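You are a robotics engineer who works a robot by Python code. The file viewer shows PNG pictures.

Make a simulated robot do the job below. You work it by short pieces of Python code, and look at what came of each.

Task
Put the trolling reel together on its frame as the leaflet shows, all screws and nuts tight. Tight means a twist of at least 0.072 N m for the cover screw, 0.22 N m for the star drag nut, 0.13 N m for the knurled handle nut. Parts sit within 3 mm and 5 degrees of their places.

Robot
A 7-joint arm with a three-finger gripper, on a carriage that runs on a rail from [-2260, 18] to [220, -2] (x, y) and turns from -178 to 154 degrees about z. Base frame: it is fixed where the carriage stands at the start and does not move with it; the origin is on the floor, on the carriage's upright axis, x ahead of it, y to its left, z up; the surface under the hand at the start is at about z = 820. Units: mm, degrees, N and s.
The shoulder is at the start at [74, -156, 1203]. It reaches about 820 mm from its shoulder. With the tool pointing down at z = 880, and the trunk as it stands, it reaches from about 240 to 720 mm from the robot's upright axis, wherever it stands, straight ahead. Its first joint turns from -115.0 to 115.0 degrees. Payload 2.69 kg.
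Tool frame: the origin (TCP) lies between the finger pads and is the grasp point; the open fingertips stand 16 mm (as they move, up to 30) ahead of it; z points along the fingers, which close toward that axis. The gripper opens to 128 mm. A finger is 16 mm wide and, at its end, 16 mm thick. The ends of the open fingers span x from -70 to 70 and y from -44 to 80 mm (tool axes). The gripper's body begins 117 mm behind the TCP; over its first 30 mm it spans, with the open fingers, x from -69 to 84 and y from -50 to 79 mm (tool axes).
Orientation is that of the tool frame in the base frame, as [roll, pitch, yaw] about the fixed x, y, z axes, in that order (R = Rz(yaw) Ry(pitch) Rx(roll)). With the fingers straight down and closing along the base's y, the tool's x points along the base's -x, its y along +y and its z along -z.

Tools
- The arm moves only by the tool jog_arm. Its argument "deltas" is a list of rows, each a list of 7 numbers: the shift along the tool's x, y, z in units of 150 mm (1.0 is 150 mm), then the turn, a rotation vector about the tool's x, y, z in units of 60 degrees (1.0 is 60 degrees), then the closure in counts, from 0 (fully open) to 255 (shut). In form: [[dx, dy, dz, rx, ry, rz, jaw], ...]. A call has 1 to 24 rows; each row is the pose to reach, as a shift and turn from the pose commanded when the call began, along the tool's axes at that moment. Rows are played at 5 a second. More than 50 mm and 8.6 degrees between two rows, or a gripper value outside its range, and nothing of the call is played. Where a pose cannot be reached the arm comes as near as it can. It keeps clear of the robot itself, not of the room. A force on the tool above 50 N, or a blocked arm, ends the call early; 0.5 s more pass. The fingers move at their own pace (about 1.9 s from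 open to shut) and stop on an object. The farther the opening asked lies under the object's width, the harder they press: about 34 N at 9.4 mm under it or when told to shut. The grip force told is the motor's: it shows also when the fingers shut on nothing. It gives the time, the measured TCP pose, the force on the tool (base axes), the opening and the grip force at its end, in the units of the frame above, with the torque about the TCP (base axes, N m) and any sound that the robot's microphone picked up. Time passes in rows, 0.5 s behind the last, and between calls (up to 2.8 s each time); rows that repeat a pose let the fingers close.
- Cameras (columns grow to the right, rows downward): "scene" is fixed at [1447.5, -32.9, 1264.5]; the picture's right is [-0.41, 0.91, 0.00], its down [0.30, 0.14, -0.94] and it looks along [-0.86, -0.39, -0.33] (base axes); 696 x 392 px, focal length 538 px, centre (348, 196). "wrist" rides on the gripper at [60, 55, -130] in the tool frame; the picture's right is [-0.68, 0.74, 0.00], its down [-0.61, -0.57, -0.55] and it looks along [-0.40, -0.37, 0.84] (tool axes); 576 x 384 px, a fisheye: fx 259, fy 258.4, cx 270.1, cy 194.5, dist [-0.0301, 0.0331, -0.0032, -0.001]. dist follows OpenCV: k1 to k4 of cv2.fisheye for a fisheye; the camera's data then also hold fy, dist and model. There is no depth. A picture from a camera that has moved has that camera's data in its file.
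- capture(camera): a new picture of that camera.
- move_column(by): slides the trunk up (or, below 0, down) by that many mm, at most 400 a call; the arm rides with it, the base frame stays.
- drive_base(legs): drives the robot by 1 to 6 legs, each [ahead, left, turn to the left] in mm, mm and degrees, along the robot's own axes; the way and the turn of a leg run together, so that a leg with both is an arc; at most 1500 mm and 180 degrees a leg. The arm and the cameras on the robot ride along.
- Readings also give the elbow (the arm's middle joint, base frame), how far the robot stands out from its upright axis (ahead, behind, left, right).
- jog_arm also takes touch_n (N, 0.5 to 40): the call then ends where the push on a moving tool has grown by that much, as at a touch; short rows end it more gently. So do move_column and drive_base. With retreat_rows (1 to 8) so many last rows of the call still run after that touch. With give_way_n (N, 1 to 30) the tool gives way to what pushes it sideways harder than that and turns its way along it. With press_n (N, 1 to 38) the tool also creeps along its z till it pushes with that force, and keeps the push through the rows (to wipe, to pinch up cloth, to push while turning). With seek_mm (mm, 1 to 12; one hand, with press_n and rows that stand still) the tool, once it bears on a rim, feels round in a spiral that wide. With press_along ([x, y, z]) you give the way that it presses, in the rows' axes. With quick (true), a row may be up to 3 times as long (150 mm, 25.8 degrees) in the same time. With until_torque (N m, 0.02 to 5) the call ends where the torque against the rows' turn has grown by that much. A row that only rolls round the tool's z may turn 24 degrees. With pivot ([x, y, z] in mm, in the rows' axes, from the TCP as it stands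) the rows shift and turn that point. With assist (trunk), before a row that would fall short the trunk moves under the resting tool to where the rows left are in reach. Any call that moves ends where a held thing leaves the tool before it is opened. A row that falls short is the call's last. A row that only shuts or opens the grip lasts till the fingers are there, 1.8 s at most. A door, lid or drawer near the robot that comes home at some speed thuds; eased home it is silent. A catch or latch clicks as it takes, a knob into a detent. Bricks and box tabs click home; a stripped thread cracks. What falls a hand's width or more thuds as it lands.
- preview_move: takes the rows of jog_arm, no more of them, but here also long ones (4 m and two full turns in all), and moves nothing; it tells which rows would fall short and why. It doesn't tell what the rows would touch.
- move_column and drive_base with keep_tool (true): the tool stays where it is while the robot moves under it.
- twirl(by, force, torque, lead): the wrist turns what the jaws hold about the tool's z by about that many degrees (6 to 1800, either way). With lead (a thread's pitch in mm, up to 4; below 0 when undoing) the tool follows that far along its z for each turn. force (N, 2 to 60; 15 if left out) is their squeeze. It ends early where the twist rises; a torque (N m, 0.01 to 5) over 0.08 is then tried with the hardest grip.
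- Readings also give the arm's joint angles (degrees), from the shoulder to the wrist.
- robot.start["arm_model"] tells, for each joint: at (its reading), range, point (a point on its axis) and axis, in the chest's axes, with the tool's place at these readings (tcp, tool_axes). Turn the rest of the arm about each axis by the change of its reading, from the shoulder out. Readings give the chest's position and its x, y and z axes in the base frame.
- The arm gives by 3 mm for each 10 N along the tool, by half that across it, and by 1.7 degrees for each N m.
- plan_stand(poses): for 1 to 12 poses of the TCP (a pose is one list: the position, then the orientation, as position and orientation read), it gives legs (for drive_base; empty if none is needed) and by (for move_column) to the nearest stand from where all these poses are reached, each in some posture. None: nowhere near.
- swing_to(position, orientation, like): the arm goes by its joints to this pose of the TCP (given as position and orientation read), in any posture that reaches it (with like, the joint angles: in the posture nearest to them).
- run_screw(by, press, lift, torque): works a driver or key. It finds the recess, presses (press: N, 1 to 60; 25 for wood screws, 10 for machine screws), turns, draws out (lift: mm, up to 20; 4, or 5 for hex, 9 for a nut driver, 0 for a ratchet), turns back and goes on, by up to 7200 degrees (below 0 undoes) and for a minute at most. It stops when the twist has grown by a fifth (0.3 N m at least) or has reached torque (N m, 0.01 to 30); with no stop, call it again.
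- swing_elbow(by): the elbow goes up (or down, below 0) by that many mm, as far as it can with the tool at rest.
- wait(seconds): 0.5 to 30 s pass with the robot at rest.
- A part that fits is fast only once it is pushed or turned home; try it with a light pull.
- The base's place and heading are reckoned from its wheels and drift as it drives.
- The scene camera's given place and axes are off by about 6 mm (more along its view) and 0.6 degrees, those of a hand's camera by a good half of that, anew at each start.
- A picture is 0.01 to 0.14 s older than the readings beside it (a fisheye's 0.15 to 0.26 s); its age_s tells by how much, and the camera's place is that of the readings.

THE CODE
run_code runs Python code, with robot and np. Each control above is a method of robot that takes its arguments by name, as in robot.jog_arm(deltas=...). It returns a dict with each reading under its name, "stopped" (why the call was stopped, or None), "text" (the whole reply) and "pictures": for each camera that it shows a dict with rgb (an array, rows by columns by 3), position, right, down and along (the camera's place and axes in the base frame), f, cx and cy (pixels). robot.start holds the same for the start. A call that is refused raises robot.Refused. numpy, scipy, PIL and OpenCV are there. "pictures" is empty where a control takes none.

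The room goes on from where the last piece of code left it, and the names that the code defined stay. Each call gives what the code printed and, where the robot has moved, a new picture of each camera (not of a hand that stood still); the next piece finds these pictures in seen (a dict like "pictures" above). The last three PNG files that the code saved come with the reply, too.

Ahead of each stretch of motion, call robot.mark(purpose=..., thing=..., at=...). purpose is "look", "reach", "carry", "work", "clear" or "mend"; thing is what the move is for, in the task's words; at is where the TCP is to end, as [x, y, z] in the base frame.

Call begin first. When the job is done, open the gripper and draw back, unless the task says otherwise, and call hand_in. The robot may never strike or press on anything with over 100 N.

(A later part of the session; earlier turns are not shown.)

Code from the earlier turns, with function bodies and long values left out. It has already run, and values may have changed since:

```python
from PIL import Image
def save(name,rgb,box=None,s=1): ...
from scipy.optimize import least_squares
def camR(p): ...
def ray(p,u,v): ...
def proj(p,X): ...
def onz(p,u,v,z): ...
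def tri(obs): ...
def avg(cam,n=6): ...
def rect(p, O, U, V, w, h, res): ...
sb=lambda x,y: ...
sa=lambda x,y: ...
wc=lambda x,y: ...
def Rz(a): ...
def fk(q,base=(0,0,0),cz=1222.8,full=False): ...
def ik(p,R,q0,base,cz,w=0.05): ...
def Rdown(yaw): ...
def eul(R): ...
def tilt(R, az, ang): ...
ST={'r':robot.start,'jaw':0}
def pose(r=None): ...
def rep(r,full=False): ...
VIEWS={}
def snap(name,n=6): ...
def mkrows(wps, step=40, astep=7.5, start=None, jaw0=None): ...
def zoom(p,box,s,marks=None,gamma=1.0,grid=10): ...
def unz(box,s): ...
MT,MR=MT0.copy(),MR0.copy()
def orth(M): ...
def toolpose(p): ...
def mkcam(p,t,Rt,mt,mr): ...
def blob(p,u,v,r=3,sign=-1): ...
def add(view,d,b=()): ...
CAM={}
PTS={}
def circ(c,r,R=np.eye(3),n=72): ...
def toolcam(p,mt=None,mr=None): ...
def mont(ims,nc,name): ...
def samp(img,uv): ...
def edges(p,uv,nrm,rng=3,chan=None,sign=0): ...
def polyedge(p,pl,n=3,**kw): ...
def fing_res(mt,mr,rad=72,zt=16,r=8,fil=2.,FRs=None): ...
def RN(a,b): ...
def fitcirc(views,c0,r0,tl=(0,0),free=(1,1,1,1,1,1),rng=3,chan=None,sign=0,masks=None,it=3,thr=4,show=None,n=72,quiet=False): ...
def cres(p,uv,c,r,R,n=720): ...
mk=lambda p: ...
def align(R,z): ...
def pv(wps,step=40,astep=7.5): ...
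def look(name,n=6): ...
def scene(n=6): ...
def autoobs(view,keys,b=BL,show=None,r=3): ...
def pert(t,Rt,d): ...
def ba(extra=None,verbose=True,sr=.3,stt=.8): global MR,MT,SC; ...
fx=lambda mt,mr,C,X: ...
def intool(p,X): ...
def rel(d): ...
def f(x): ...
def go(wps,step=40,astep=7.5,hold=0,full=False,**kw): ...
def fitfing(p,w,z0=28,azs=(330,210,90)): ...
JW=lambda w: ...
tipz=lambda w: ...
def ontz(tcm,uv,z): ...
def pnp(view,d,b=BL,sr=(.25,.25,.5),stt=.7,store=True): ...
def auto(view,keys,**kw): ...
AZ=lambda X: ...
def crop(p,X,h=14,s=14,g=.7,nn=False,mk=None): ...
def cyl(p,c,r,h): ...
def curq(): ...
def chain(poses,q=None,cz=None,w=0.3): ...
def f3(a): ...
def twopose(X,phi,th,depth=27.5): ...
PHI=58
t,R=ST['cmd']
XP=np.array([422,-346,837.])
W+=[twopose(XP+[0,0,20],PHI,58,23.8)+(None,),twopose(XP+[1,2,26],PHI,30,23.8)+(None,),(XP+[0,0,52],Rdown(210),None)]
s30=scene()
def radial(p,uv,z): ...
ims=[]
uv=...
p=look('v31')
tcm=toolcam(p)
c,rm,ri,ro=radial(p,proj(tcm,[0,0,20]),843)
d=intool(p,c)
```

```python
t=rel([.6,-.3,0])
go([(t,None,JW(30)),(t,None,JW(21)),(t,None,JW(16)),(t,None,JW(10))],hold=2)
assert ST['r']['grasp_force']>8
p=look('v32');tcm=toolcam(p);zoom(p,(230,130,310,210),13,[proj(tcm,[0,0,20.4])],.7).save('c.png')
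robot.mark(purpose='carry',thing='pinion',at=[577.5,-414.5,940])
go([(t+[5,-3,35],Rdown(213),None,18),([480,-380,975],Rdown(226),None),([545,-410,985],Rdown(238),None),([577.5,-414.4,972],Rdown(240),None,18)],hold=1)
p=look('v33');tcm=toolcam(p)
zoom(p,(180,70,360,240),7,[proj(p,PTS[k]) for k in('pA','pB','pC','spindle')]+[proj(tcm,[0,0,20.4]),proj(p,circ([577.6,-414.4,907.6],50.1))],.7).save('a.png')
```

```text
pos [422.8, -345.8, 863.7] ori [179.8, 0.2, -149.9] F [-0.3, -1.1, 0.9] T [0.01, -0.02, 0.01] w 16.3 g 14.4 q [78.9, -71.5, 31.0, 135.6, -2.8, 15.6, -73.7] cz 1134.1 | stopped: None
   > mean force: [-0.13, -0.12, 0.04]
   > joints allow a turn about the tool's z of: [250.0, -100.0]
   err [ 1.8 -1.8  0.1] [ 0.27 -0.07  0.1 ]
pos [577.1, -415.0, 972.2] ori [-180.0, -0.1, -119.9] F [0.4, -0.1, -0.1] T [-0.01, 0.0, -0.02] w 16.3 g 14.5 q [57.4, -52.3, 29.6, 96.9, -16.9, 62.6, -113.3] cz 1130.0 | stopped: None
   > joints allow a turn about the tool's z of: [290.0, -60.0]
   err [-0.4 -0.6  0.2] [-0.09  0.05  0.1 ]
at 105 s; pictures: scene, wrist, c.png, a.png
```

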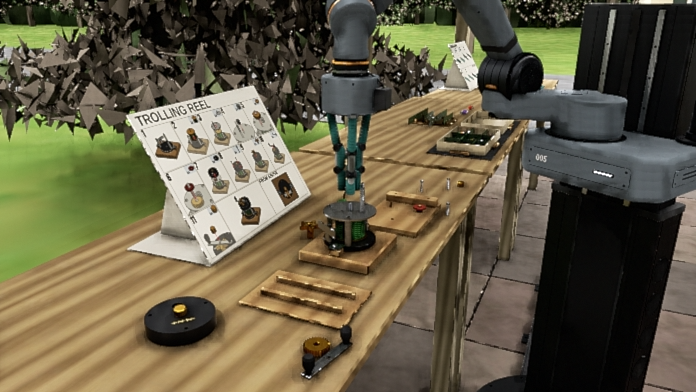

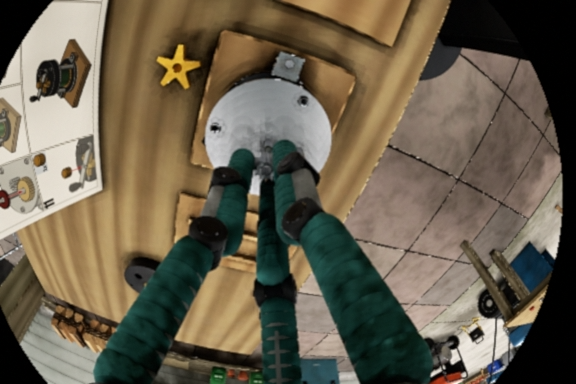

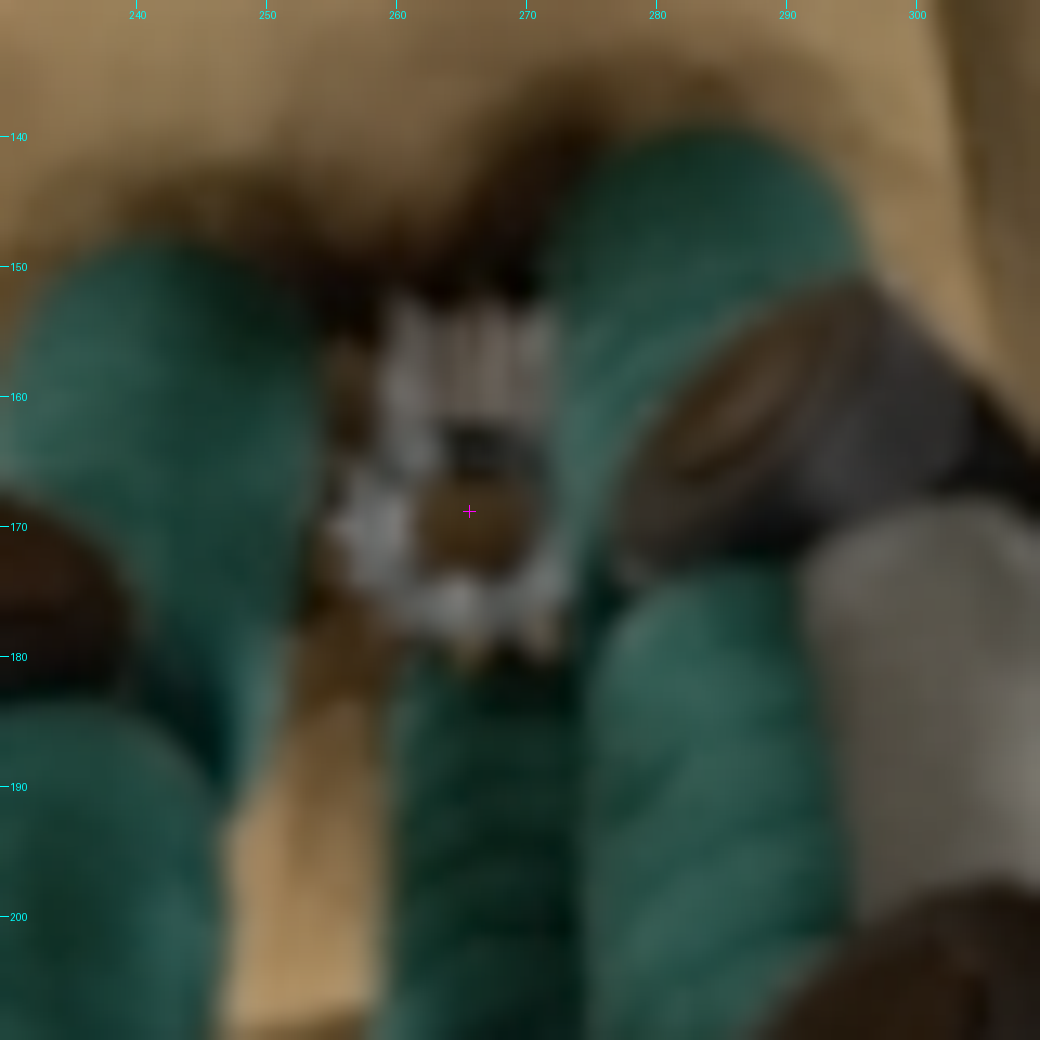

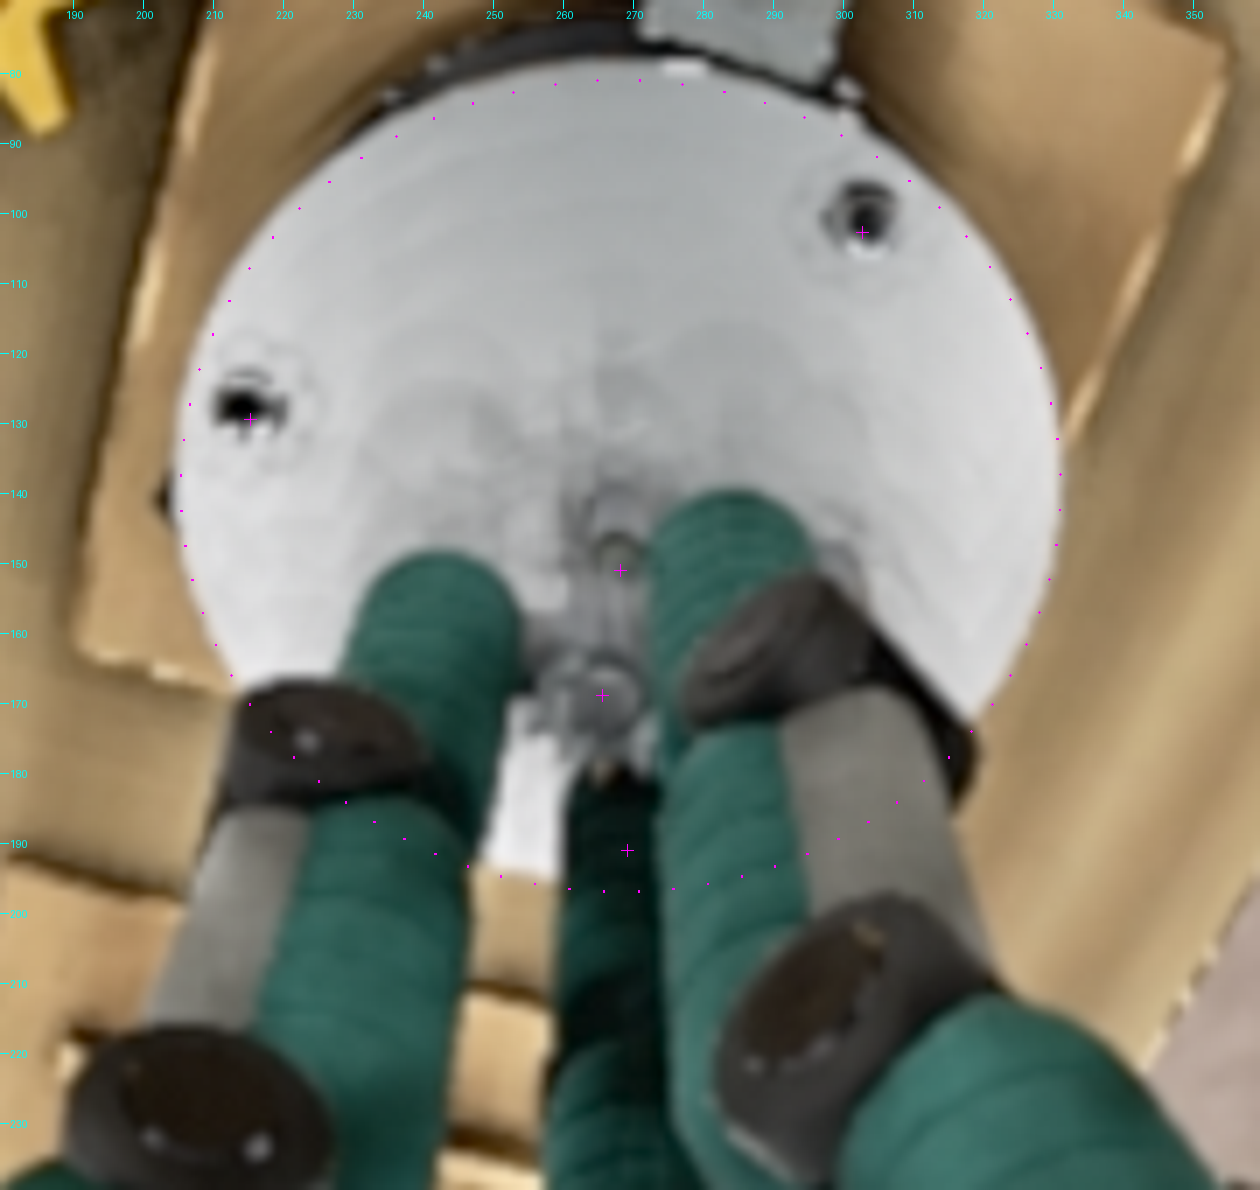

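```python
RC=np.array([577.6,-414.4,907.6])
def loc(view,circs,pts={},rng=4,sr=(.25,.25,.5),stt=.8,show=None,box=(170,50,370,250),thr=6):
    # circs: (centre, radius, mask(uv)); pts: name -> (X, uv, sigma)
    p=VIEWS[view];t0,R0=toolpose(p);x=np.zeros(6)
    def cam(x):
        t,R=pert(t0,R0,x);q=mkcam(p,t,R,MT,MR);q['t']=t;q['Rtool']=R;return q
    for it,rg in enumerate((0,rng,2,1.5) if pts else (rng,rng,2,1.5)):
        q=cam(x);E=[]
        for c_,r_,mk in (circs if rg else []):
            X=circ(c_,r_,n=90);uv=proj(q,X);t=np.roll(uv,-1,0)-np.roll(uv,1,0);nr=np.c_[t[:,1],-t[:,0]];nr/=np.linalg.norm(nr,axis=1)[:,None]
            e,m=edges(q,uv,nr,rg);ok=(m>thr)&mk(e)&~fingermask(q,e);E.append((X[ok],e[ok],nr[ok]))
        def f(y):
            q=cam(y)
            return np.concatenate([y/np.r_[[stt]*3,sr]]+[((proj(q,X)-e)*nr).sum(1)/.7 for X,e,nr in E]+[(proj(q,v[0])-v[1])/v[2] for v in pts.values()])
        s=least_squares(f,x,loss='soft_l1',f_scale=.8);x=s.x
    q=cam(x);CAM[view]=q
    print('loc',view,'true',q['t'].round(2),np.round(eul(q['Rtool']),2),'bias',(q['t']-t0).round(2),x[3:].round(2),'edges',[(len(e),np.median(abs(((proj(q,X)-e)*nr).sum(1))).round(2)) for X,e,nr in E],{k:(proj(q,v[0])-v[1]).round(1).tolist() for k,v in pts.items()})
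    if show: zoom(q,box,6,[e for X,e,nr in E]+[proj(q,v[0]) for v in pts.values()],.7).save(show)
    return q
def fingermask(p,uv,pad=3.5):
    # true where a finger is at or near the pixel
    w=p['w'];r=w/2+8;zt=tipz(w);tcm=toolcam(p);out=np.zeros(len(uv),bool)
    for az in(90,210,330):
        u=f3(az);segs=[(u*r+[0,0,zt-2],u*r+[0,0,zt-80],8),(u*(r+4)+[0,0,zt-30],u*(r+4)+[0,0,zt-42],13),(u*(r+4)+[0,0,zt-42],u*(r+6)+[0,0,zt-85],13),(u*(r+6)+[0,0,zt-82],u*36+[0,0,-120],11)]
        for a,b,rr in segs:
            X=a+np.linspace(0,1,25)[:,None]*(b-a);c=proj(tcm,X);rad=rr/np.linalg.norm(X-MT,axis=1)*259+pad
            out|=(np.linalg.norm(uv[:,None]-c[None],axis=2)<rad).any(1)
    return out
ALL=lambda uv:np.ones(len(uv),bool)
p=loc('v33',[(RC,50.1,ALL)],dict(pA=(PTS['pA'],(303.2,100.6),.7),pC=(PTS['pC'],(213.8,127.8),.7)),show='a.png')
d=intool(p,RC+[0,0,14]);print(d)
h=ontz(toolcam(p),(265.8,169.8),20);print('hole in hand',h)
```

```text
loc v33 true [ 578.76 -415.13  971.62] [-179.79    0.22 -119.94] bias [ 1.65  0.74 -0.87] [ 0.14 -0.28  0.01] edges [(56, np.float64(0.1))] {'pA': [-0.5, -0.4], 'pC': [0.6, -0.6]}
[ 0.14  1.55 50.02]
hole in hand [-0.42 -0.21 20.  ]
at 105 s; pictures: a.png
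```

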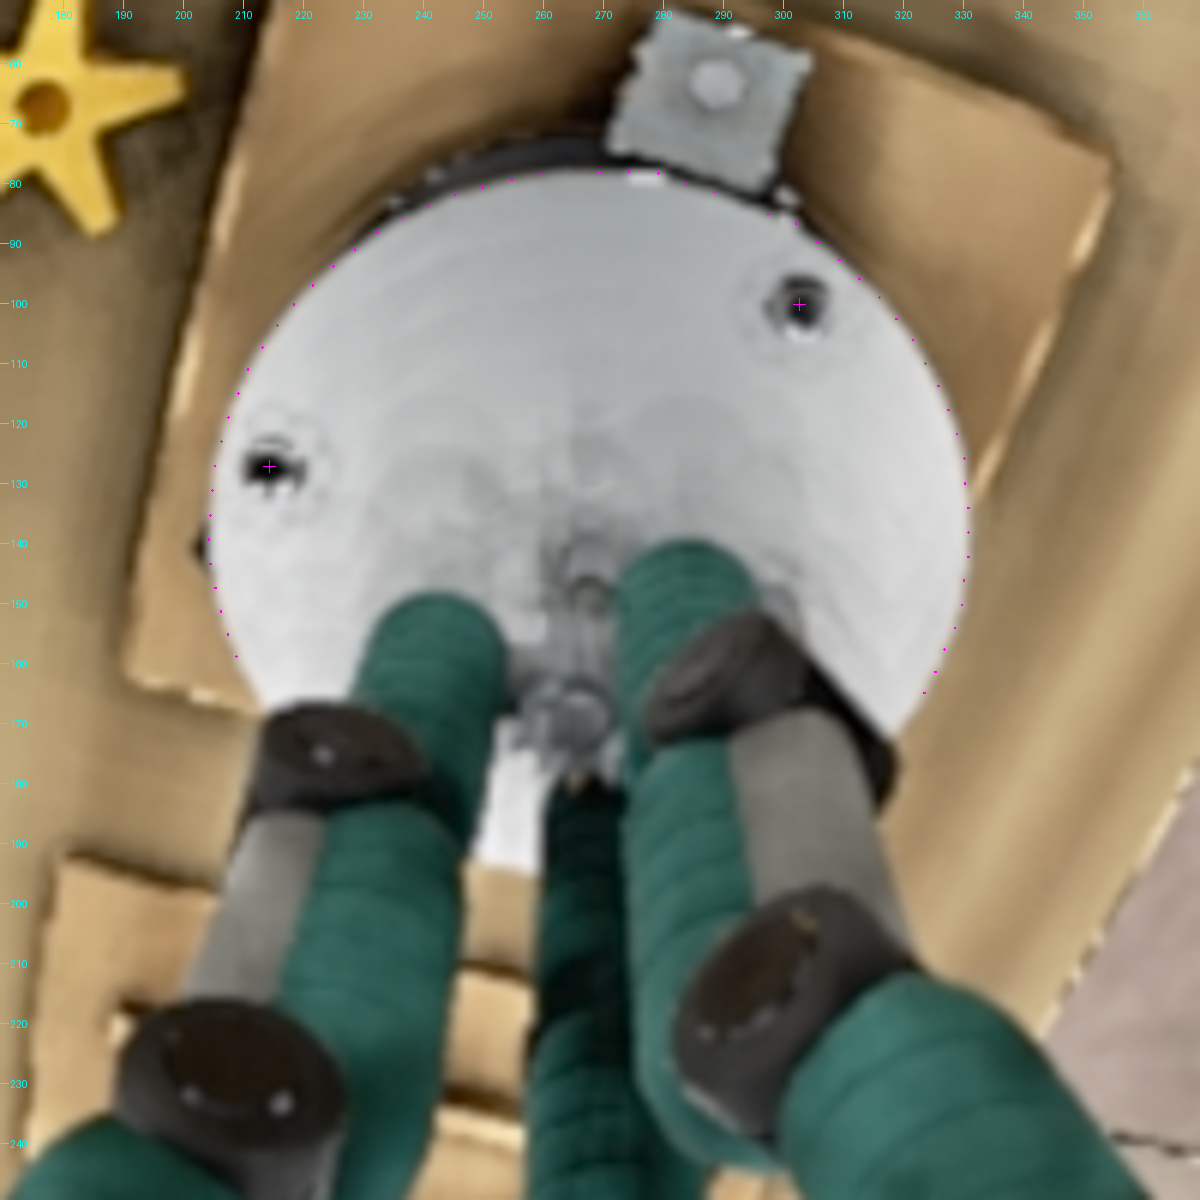

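```python
go([(rel([d[0]+.2,d[1]+.1,d[2]-35]),None,None)],step=6,hold=1)
look('v34');p=loc('v34',[(RC,50.1,ALL)],show='a.png');d=intool(p,RC+[0,0,14]);print(d)
```

```text
pos [575.9, -415.4, 957.1] ori [-180.0, -0.1, -119.9] F [0.1, -0.3, -0.5] T [-0.02, 0.01, -0.04] w 16.3 g 14.5 q [58.0, -52.9, 31.0, 98.3, -15.9, 59.3, -112.3] cz 1130.0 | stopped: None
   > joints allow a turn about the tool's z of: [290.0, -60.0]
   err [ 0.  -1.5  0.1] [-0.09  0.05  0.1 ]
loc v34 true [ 576.69 -415.05  960.33] [ 179.96    0.02 -119.91] bias [0.31 0.35 2.68] [ 0.06 -0.04 -0.  ] edges [(54, np.float64(0.11))] {}
[-1.01 -0.49 38.73]
at 106 s; pictures: scene, wrist, a.png
```

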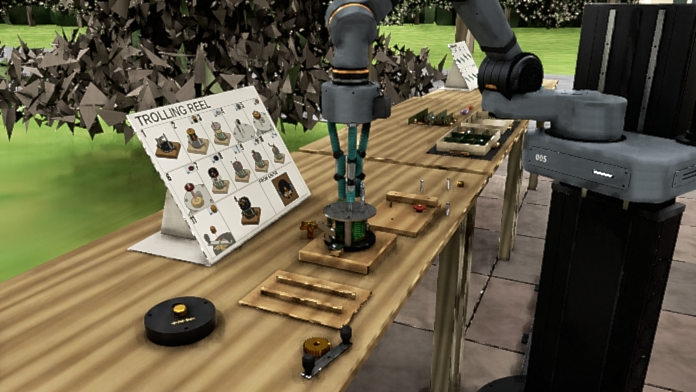

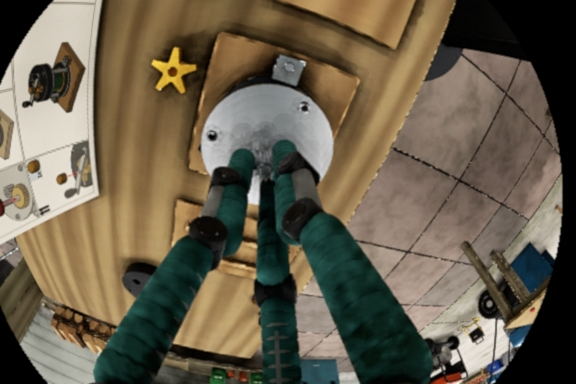

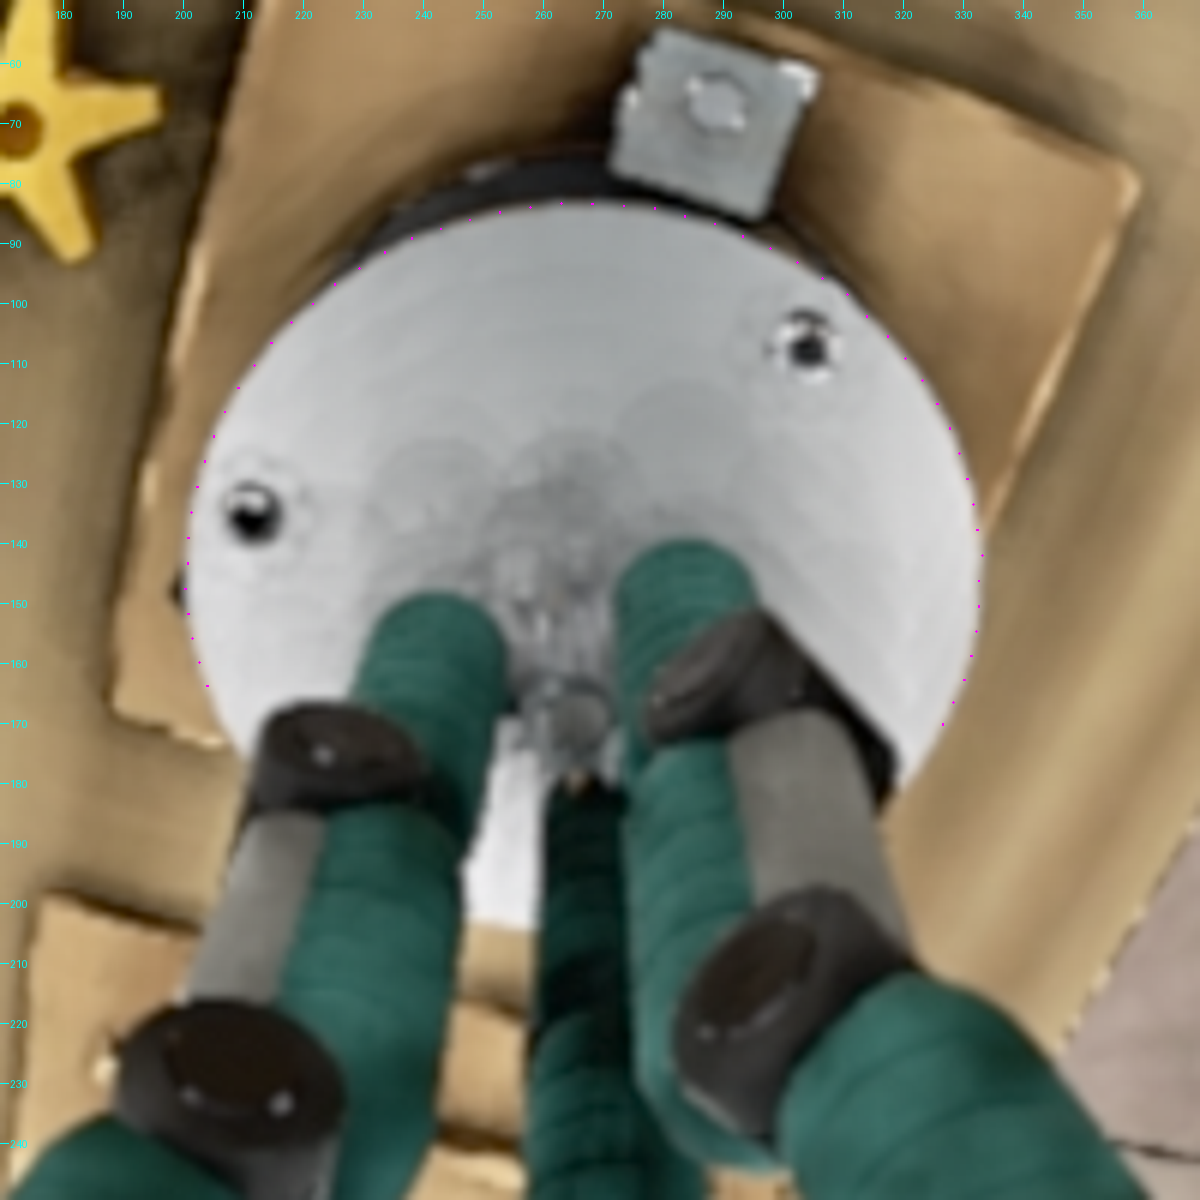

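```python
print(VIEWS['v34']['age_s'])
rep(robot.wait(seconds=0.5))
look('v35');p=loc('v35',[(RC,50.1,ALL)],dict(pA=(PTS['pA'],(304.3,107.3),.7),pC=(PTS['pC'],(211.7,136.4),.7)));d=intool(p,RC+[0,0,14]);print(d)
print(np.abs(VIEWS['v35']['rgb']-VIEWS['v34']['rgb']).mean())
mont([zoom(CAM[v],(190,70,340,200),5,None,.7) for v in('v34','v35')],2,'a.png')
```

```text
0.197
pos [575.8, -415.3, 957.1] ori [-180.0, -0.1, -119.9] F [0.7, -0.4, 0.4] T [0.02, 0.0, -0.02] w 15.9 g 14.8 q [58.0, -52.9, 31.0, 98.3, -15.9, 59.2, -112.3] cz 1130.0 | stopped: None
   > mean force: [0.27, -0.18, -0.23]
loc v35 true [ 576.62 -415.04  957.65] [ 179.98    0.02 -119.88] bias [ 0.38  0.23 -0.01] [ 0.05 -0.05  0.05] edges [(54, np.float64(0.09))] {'pA': [-0.4, 0.4], 'pC': [-1.7, -0.1]}
[-1.03 -0.54 36.05]
5.64245806407536
at 106 s; pictures: scene, wrist, a.png
```

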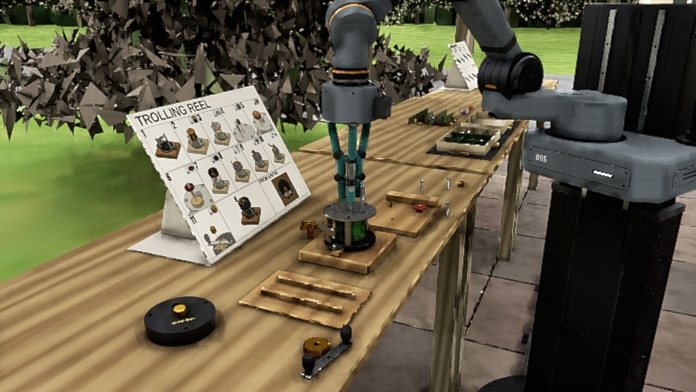

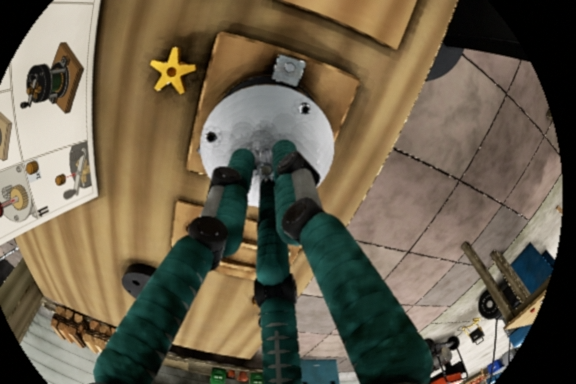

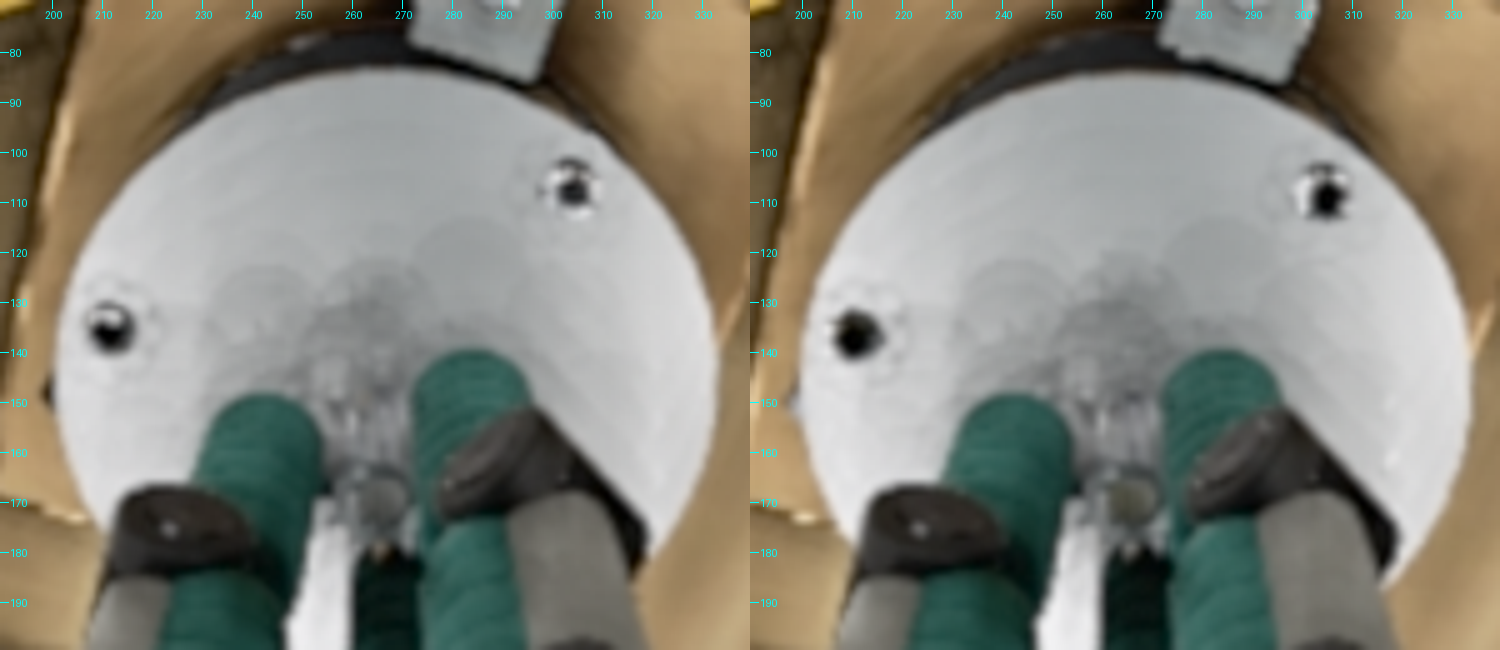

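```python
_look0=look
def look(name,n=6,settle=True):
    if settle: ST['r']=robot.wait(seconds=0.5)
    return _look0(name,n)
go([(rel([-.8,-.45,1]),None,None),(rel([-.8,-.45,21]),None,None)],step=2,touch_n=2.5)
p=look('v36');p=loc('v36',[(RC,50.1,ALL)]);print(intool(p,RC))
zoom(p,(210,110,320,210),10,None,.7).save('a.png')
```

```text
pos [576.8, -414.9, 952.7] ori [-180.0, -0.1, -119.9] F [0.3, -0.6, 0.6] T [0.02, 0.03, 0.03] w 15.9 g 13.8 q [57.9, -52.8, 31.7, 98.3, -15.6, 58.5, -112.0] cz 1129.9 | stopped: stopped in row 4: the force on the tool changed by as much as was asked; the commanded pose now lies on the row's line, as far along as the tool got
   > joints allow a turn about the tool's z of: [290.0, -60.0]
   > stopped in row 4: the force on the tool changed by as much as was asked; the commanded pose now lies on the row's line, as far along as the tool got
   err [ 0.1 -1.5  0. ] [-0.09  0.05  0.1 ]
loc v36 true [ 578.03 -415.71  953.04] [-179.98    0.05 -119.97] bias [0.74 0.14 0.23] [ 0.02 -0.1  -0.  ] edges [(54, np.float64(0.1))] {}
[-0.88  1.04 45.44]
at 108 s; pictures: scene, wrist, a.png
```

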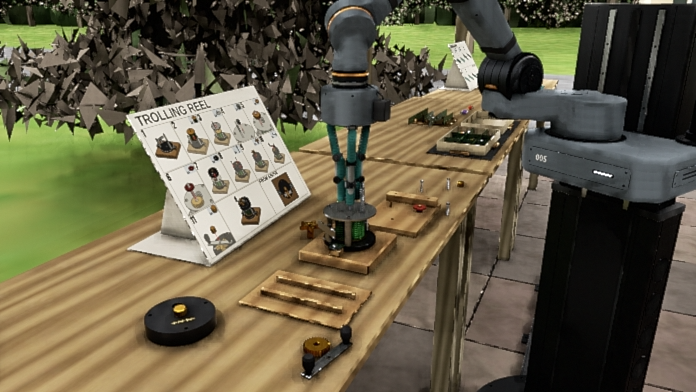

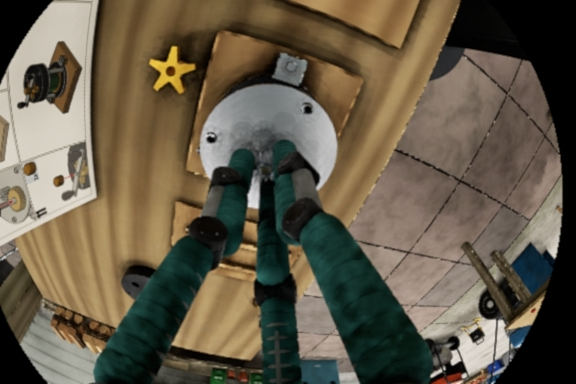

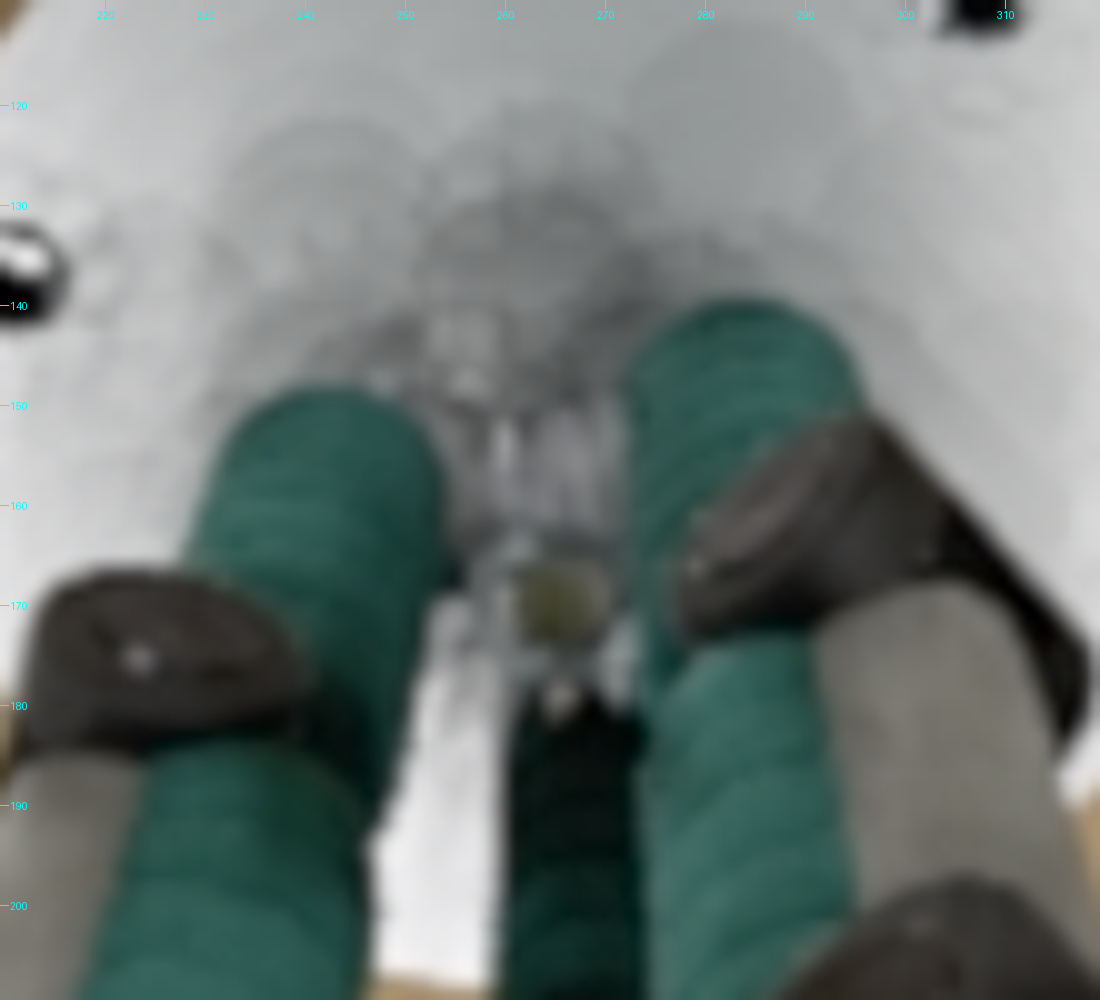

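```python
go([(rel([-.7,1.1,0]),None,None)],step=.5,hold=6,press_n=4)
p=look('v37');p=loc('v37',[(RC,50.1,ALL)]);print(intool(p,RC))
zoom(p,(210,110,320,210),10,None,.7).save('a.png')
```

```text
pos [576.3, -414.0, 942.4] ori [-180.0, -0.1, -119.9] F [-0.7, 0.1, -0.8] T [-0.04, 0.0, -0.01] w 16.7 g 15.2 q [58.2, -53.2, 32.8, 99.1, -14.9, 56.1, -111.1] cz 1130.0 | stopped: None
   > mean force: [-0.19, 0.05, -0.22]
   > joints allow a turn about the tool's z of: [290.0, -60.0]
   err [ 0.2 -1.8  1.2] [-0.09  0.05  0.1 ]
loc v37 true [ 577.85 -414.7   942.71] [-179.92    0.03 -119.93] bias [ 0.84  0.09 -0.21] [ 0.02 -0.11 -0.  ] edges [(55, np.float64(0.1))] {}
[-0.12  0.41 35.11]
at 111 s; pictures: scene, wrist, a.png
```

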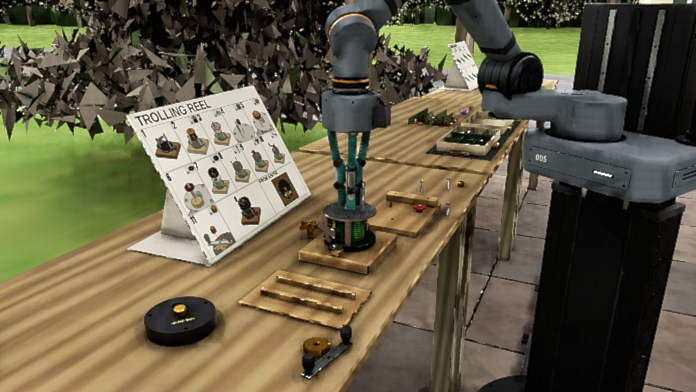

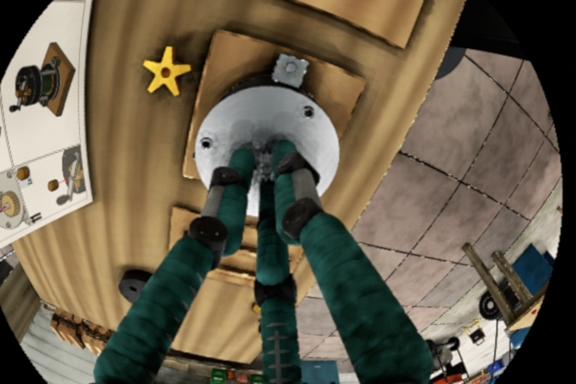

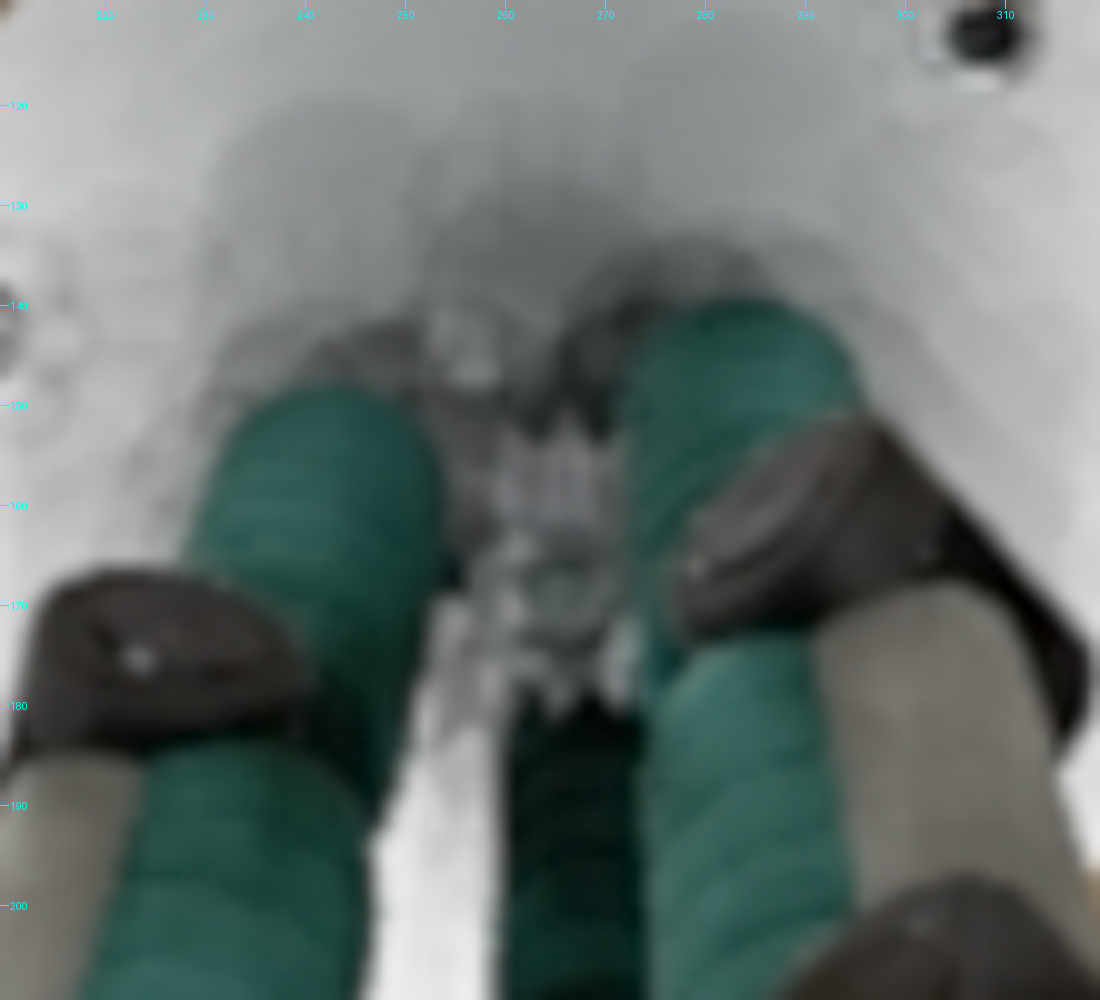

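```python
ST['cmd']=(np.array([576.1,-412.3,942.4]),ST['cmd'][1])
go([(rel([0,0,6]),None,None)],step=1.2,touch_n=3)
robot.mark(purpose='clear',thing='pinion',at=[582,-416,1003])
t=ST['cmd'][0]
go([(t,None,JW(22)),(t+[0,0,1],None,JW(28)),(t+[0,0,30],None,None),([582,-416,1003],Rdown(244),JW(36))])
p=look('v38');p=loc('v38',[(RC,50.1,ALL)]);s38=scene()
zoom(p,(200,60,340,190),8,[proj(p,RC+[0,0,12])],.7).save('a.png')
zoom(s38,(310,170,390,240),12,None,.7).save('b.png')
G=PTS['gear'].copy();Rg=tilt(Rdown(255),AZ(G),3)
pv([([750,-370,985],Rg,JW(50)),(G-Rg[:,2]*62,Rg,None),(G-Rg[:,2]*24,Rg,None)])
```

```text
pos [576.9, -414.5, 938.1] ori [-180.0, -0.1, -119.9] F [-0.7, 0.3, 0.3] T [0.02, -0.01, 0.01] w 16.5 g 13.9 q [58.3, -53.3, 33.2, 99.3, -14.7, 55.4, -110.9] cz 1129.9 | stopped: stopped in row 5: the force on the tool changed by as much as was asked; the commanded pose now lies on the row's line, as far along as the tool got
   > joints allow a turn about the tool's z of: [290.0, -60.0]
   > stopped in row 5: the force on the tool changed by as much as was asked; the commanded pose now lies on the row's line, as far along as the tool got
   err [ 0.8 -2.2  0. ] [-0.09  0.05  0.1 ]
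pos [582.0, -416.5, 1005.7] ori [179.9, 0.3, -115.7] F [-0.1, 1.5, 0.2] T [0.02, 0.0, 0.0] w 36.8 g 0.0 q [54.8, -49.0, 26.7, 93.0, -19.3, 71.0, -120.9] cz 1129.9 | stopped: None
   > joints allow a turn about the tool's z of: [300.0, -50.0]
   err [ 0.  -0.5  2.7] [ 0.31 -0.04  0.3 ]
loc v38 true [ 583.5  -416.02 1005.91] [-179.91    0.4  -116.02] bias [0.57 0.34 0.23] [ 0.05 -0.1  -0.01] edges [(63, np.float64(0.11))] {}
every row is in reach
at 115 s; pictures: scene, wrist, a.png, b.png
```

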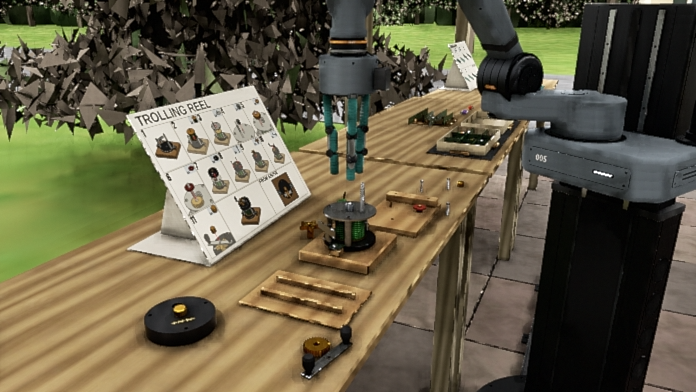

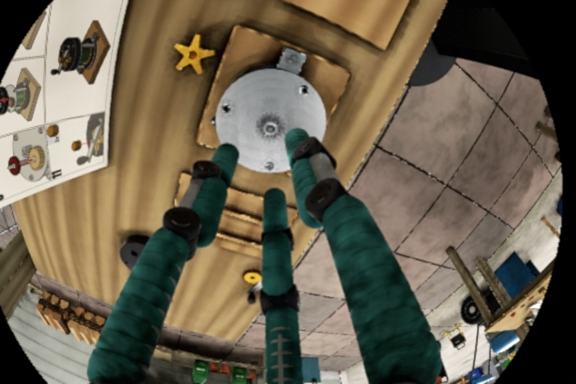

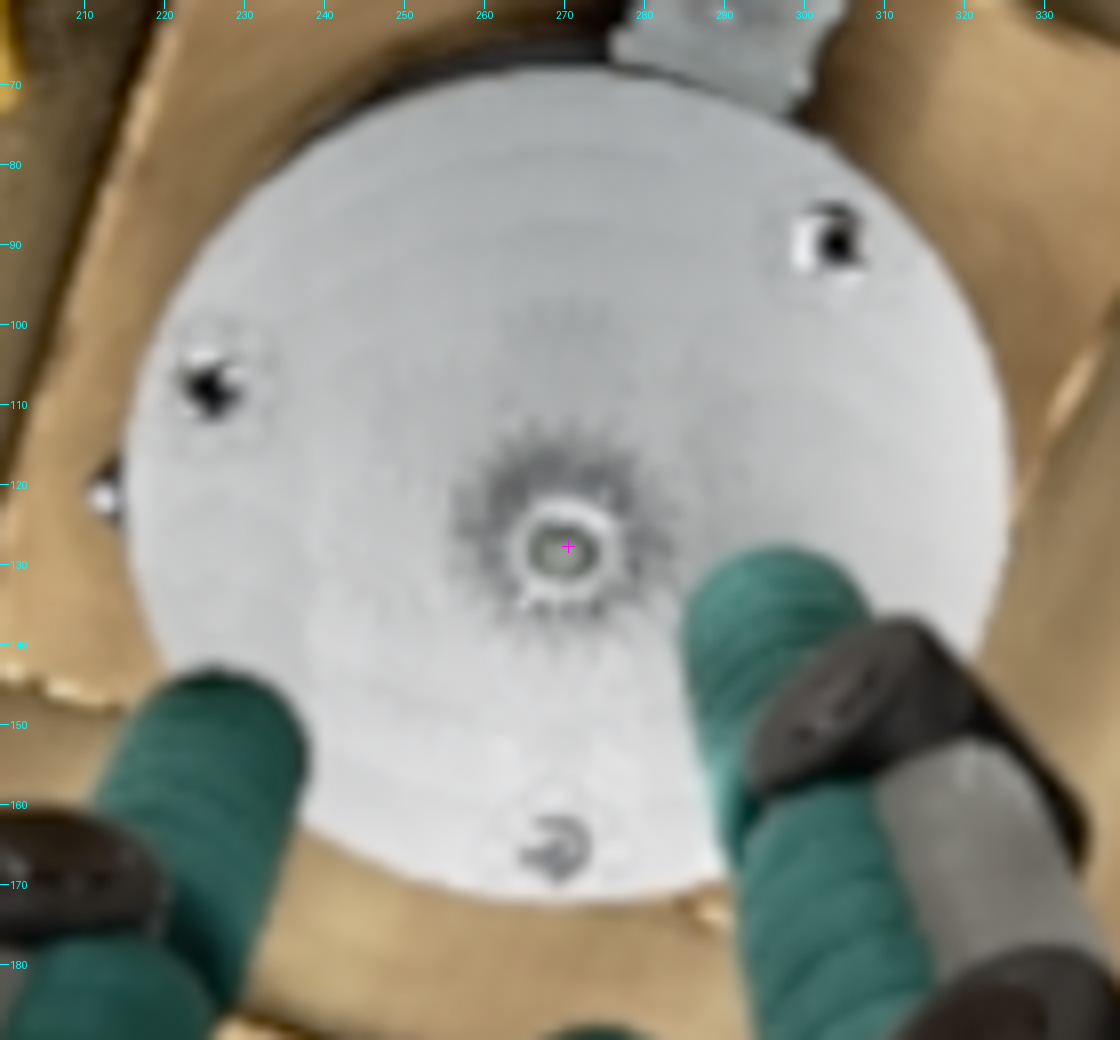

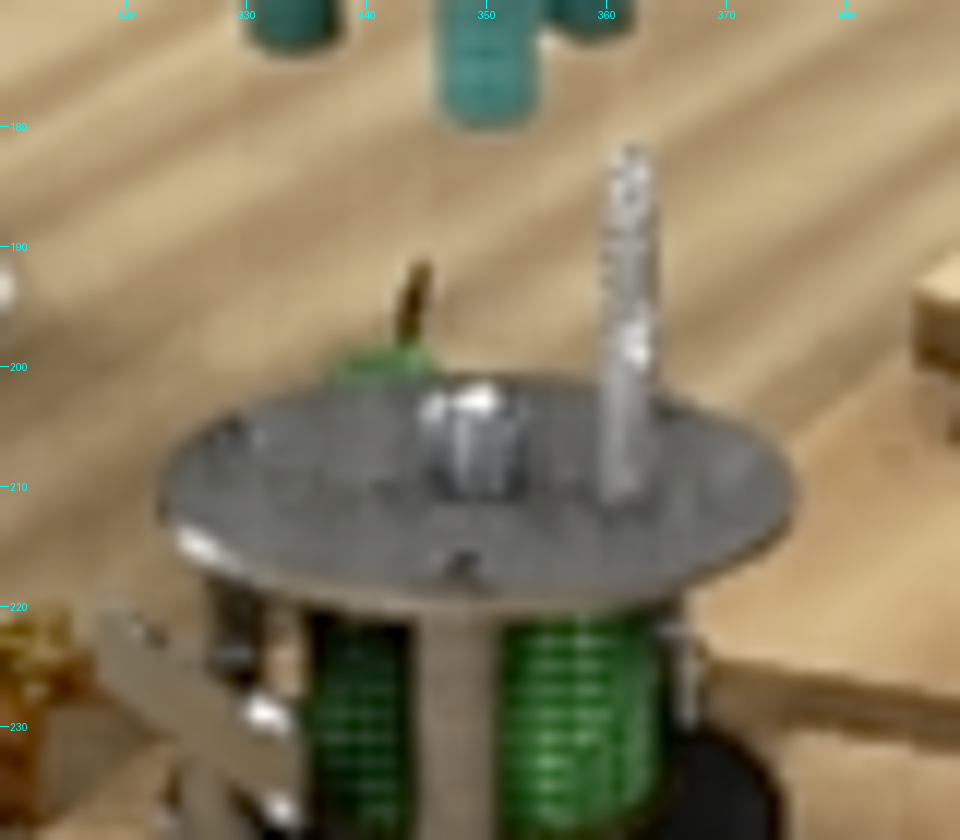

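```python
robot.mark(purpose='reach',thing='main gear',at=[880,-330,855])
go([([720,-378,985],tilt(Rdown(250),AZ(G),2),JW(51)),(G-Rg[:,2]*85+[-12,-5,0],Rg,None),(G-Rg[:,2]*64,Rg,None,14)])
p=look('v39');tcm=toolcam(p)
xg=fitcirc([p],[G[0],G[1],830.2],17,free=(1,1,0,1,0,0),rng=4,chan=[1,1,0],sign=-1,masks=[lambda q,a:~fingermask(p,q)])
print(intool(p,xg[:3]))
zoom(p,(200,70,380,230),7,[proj(p,circ(xg[:3],17)),proj(p,G)],.7).save('a.png')
```

```text
pos [878.5, -329.0, 894.3] ori [-177.0, -0.4, -105.2] F [0.5, 0.3, -0.2] T [0.02, -0.02, 0.0] w 51.4 g 0.1 q [9.2, -18.8, 68.9, 36.1, -24.9, 85.5, -121.2] cz 1130.0 | stopped: None
   > joints allow a turn about the tool's z of: [300.0, -50.0]
   err [ 0.4 -0.4  0.7] [ 0.17 -0.11 -0.18]
circle [ 881.19 -329.39  830.2    16.18    0.      0.  ] n 72 mad 0.11
[-0.35  1.3  64.22]
at 118 s; pictures: scene, wrist, a.png
```

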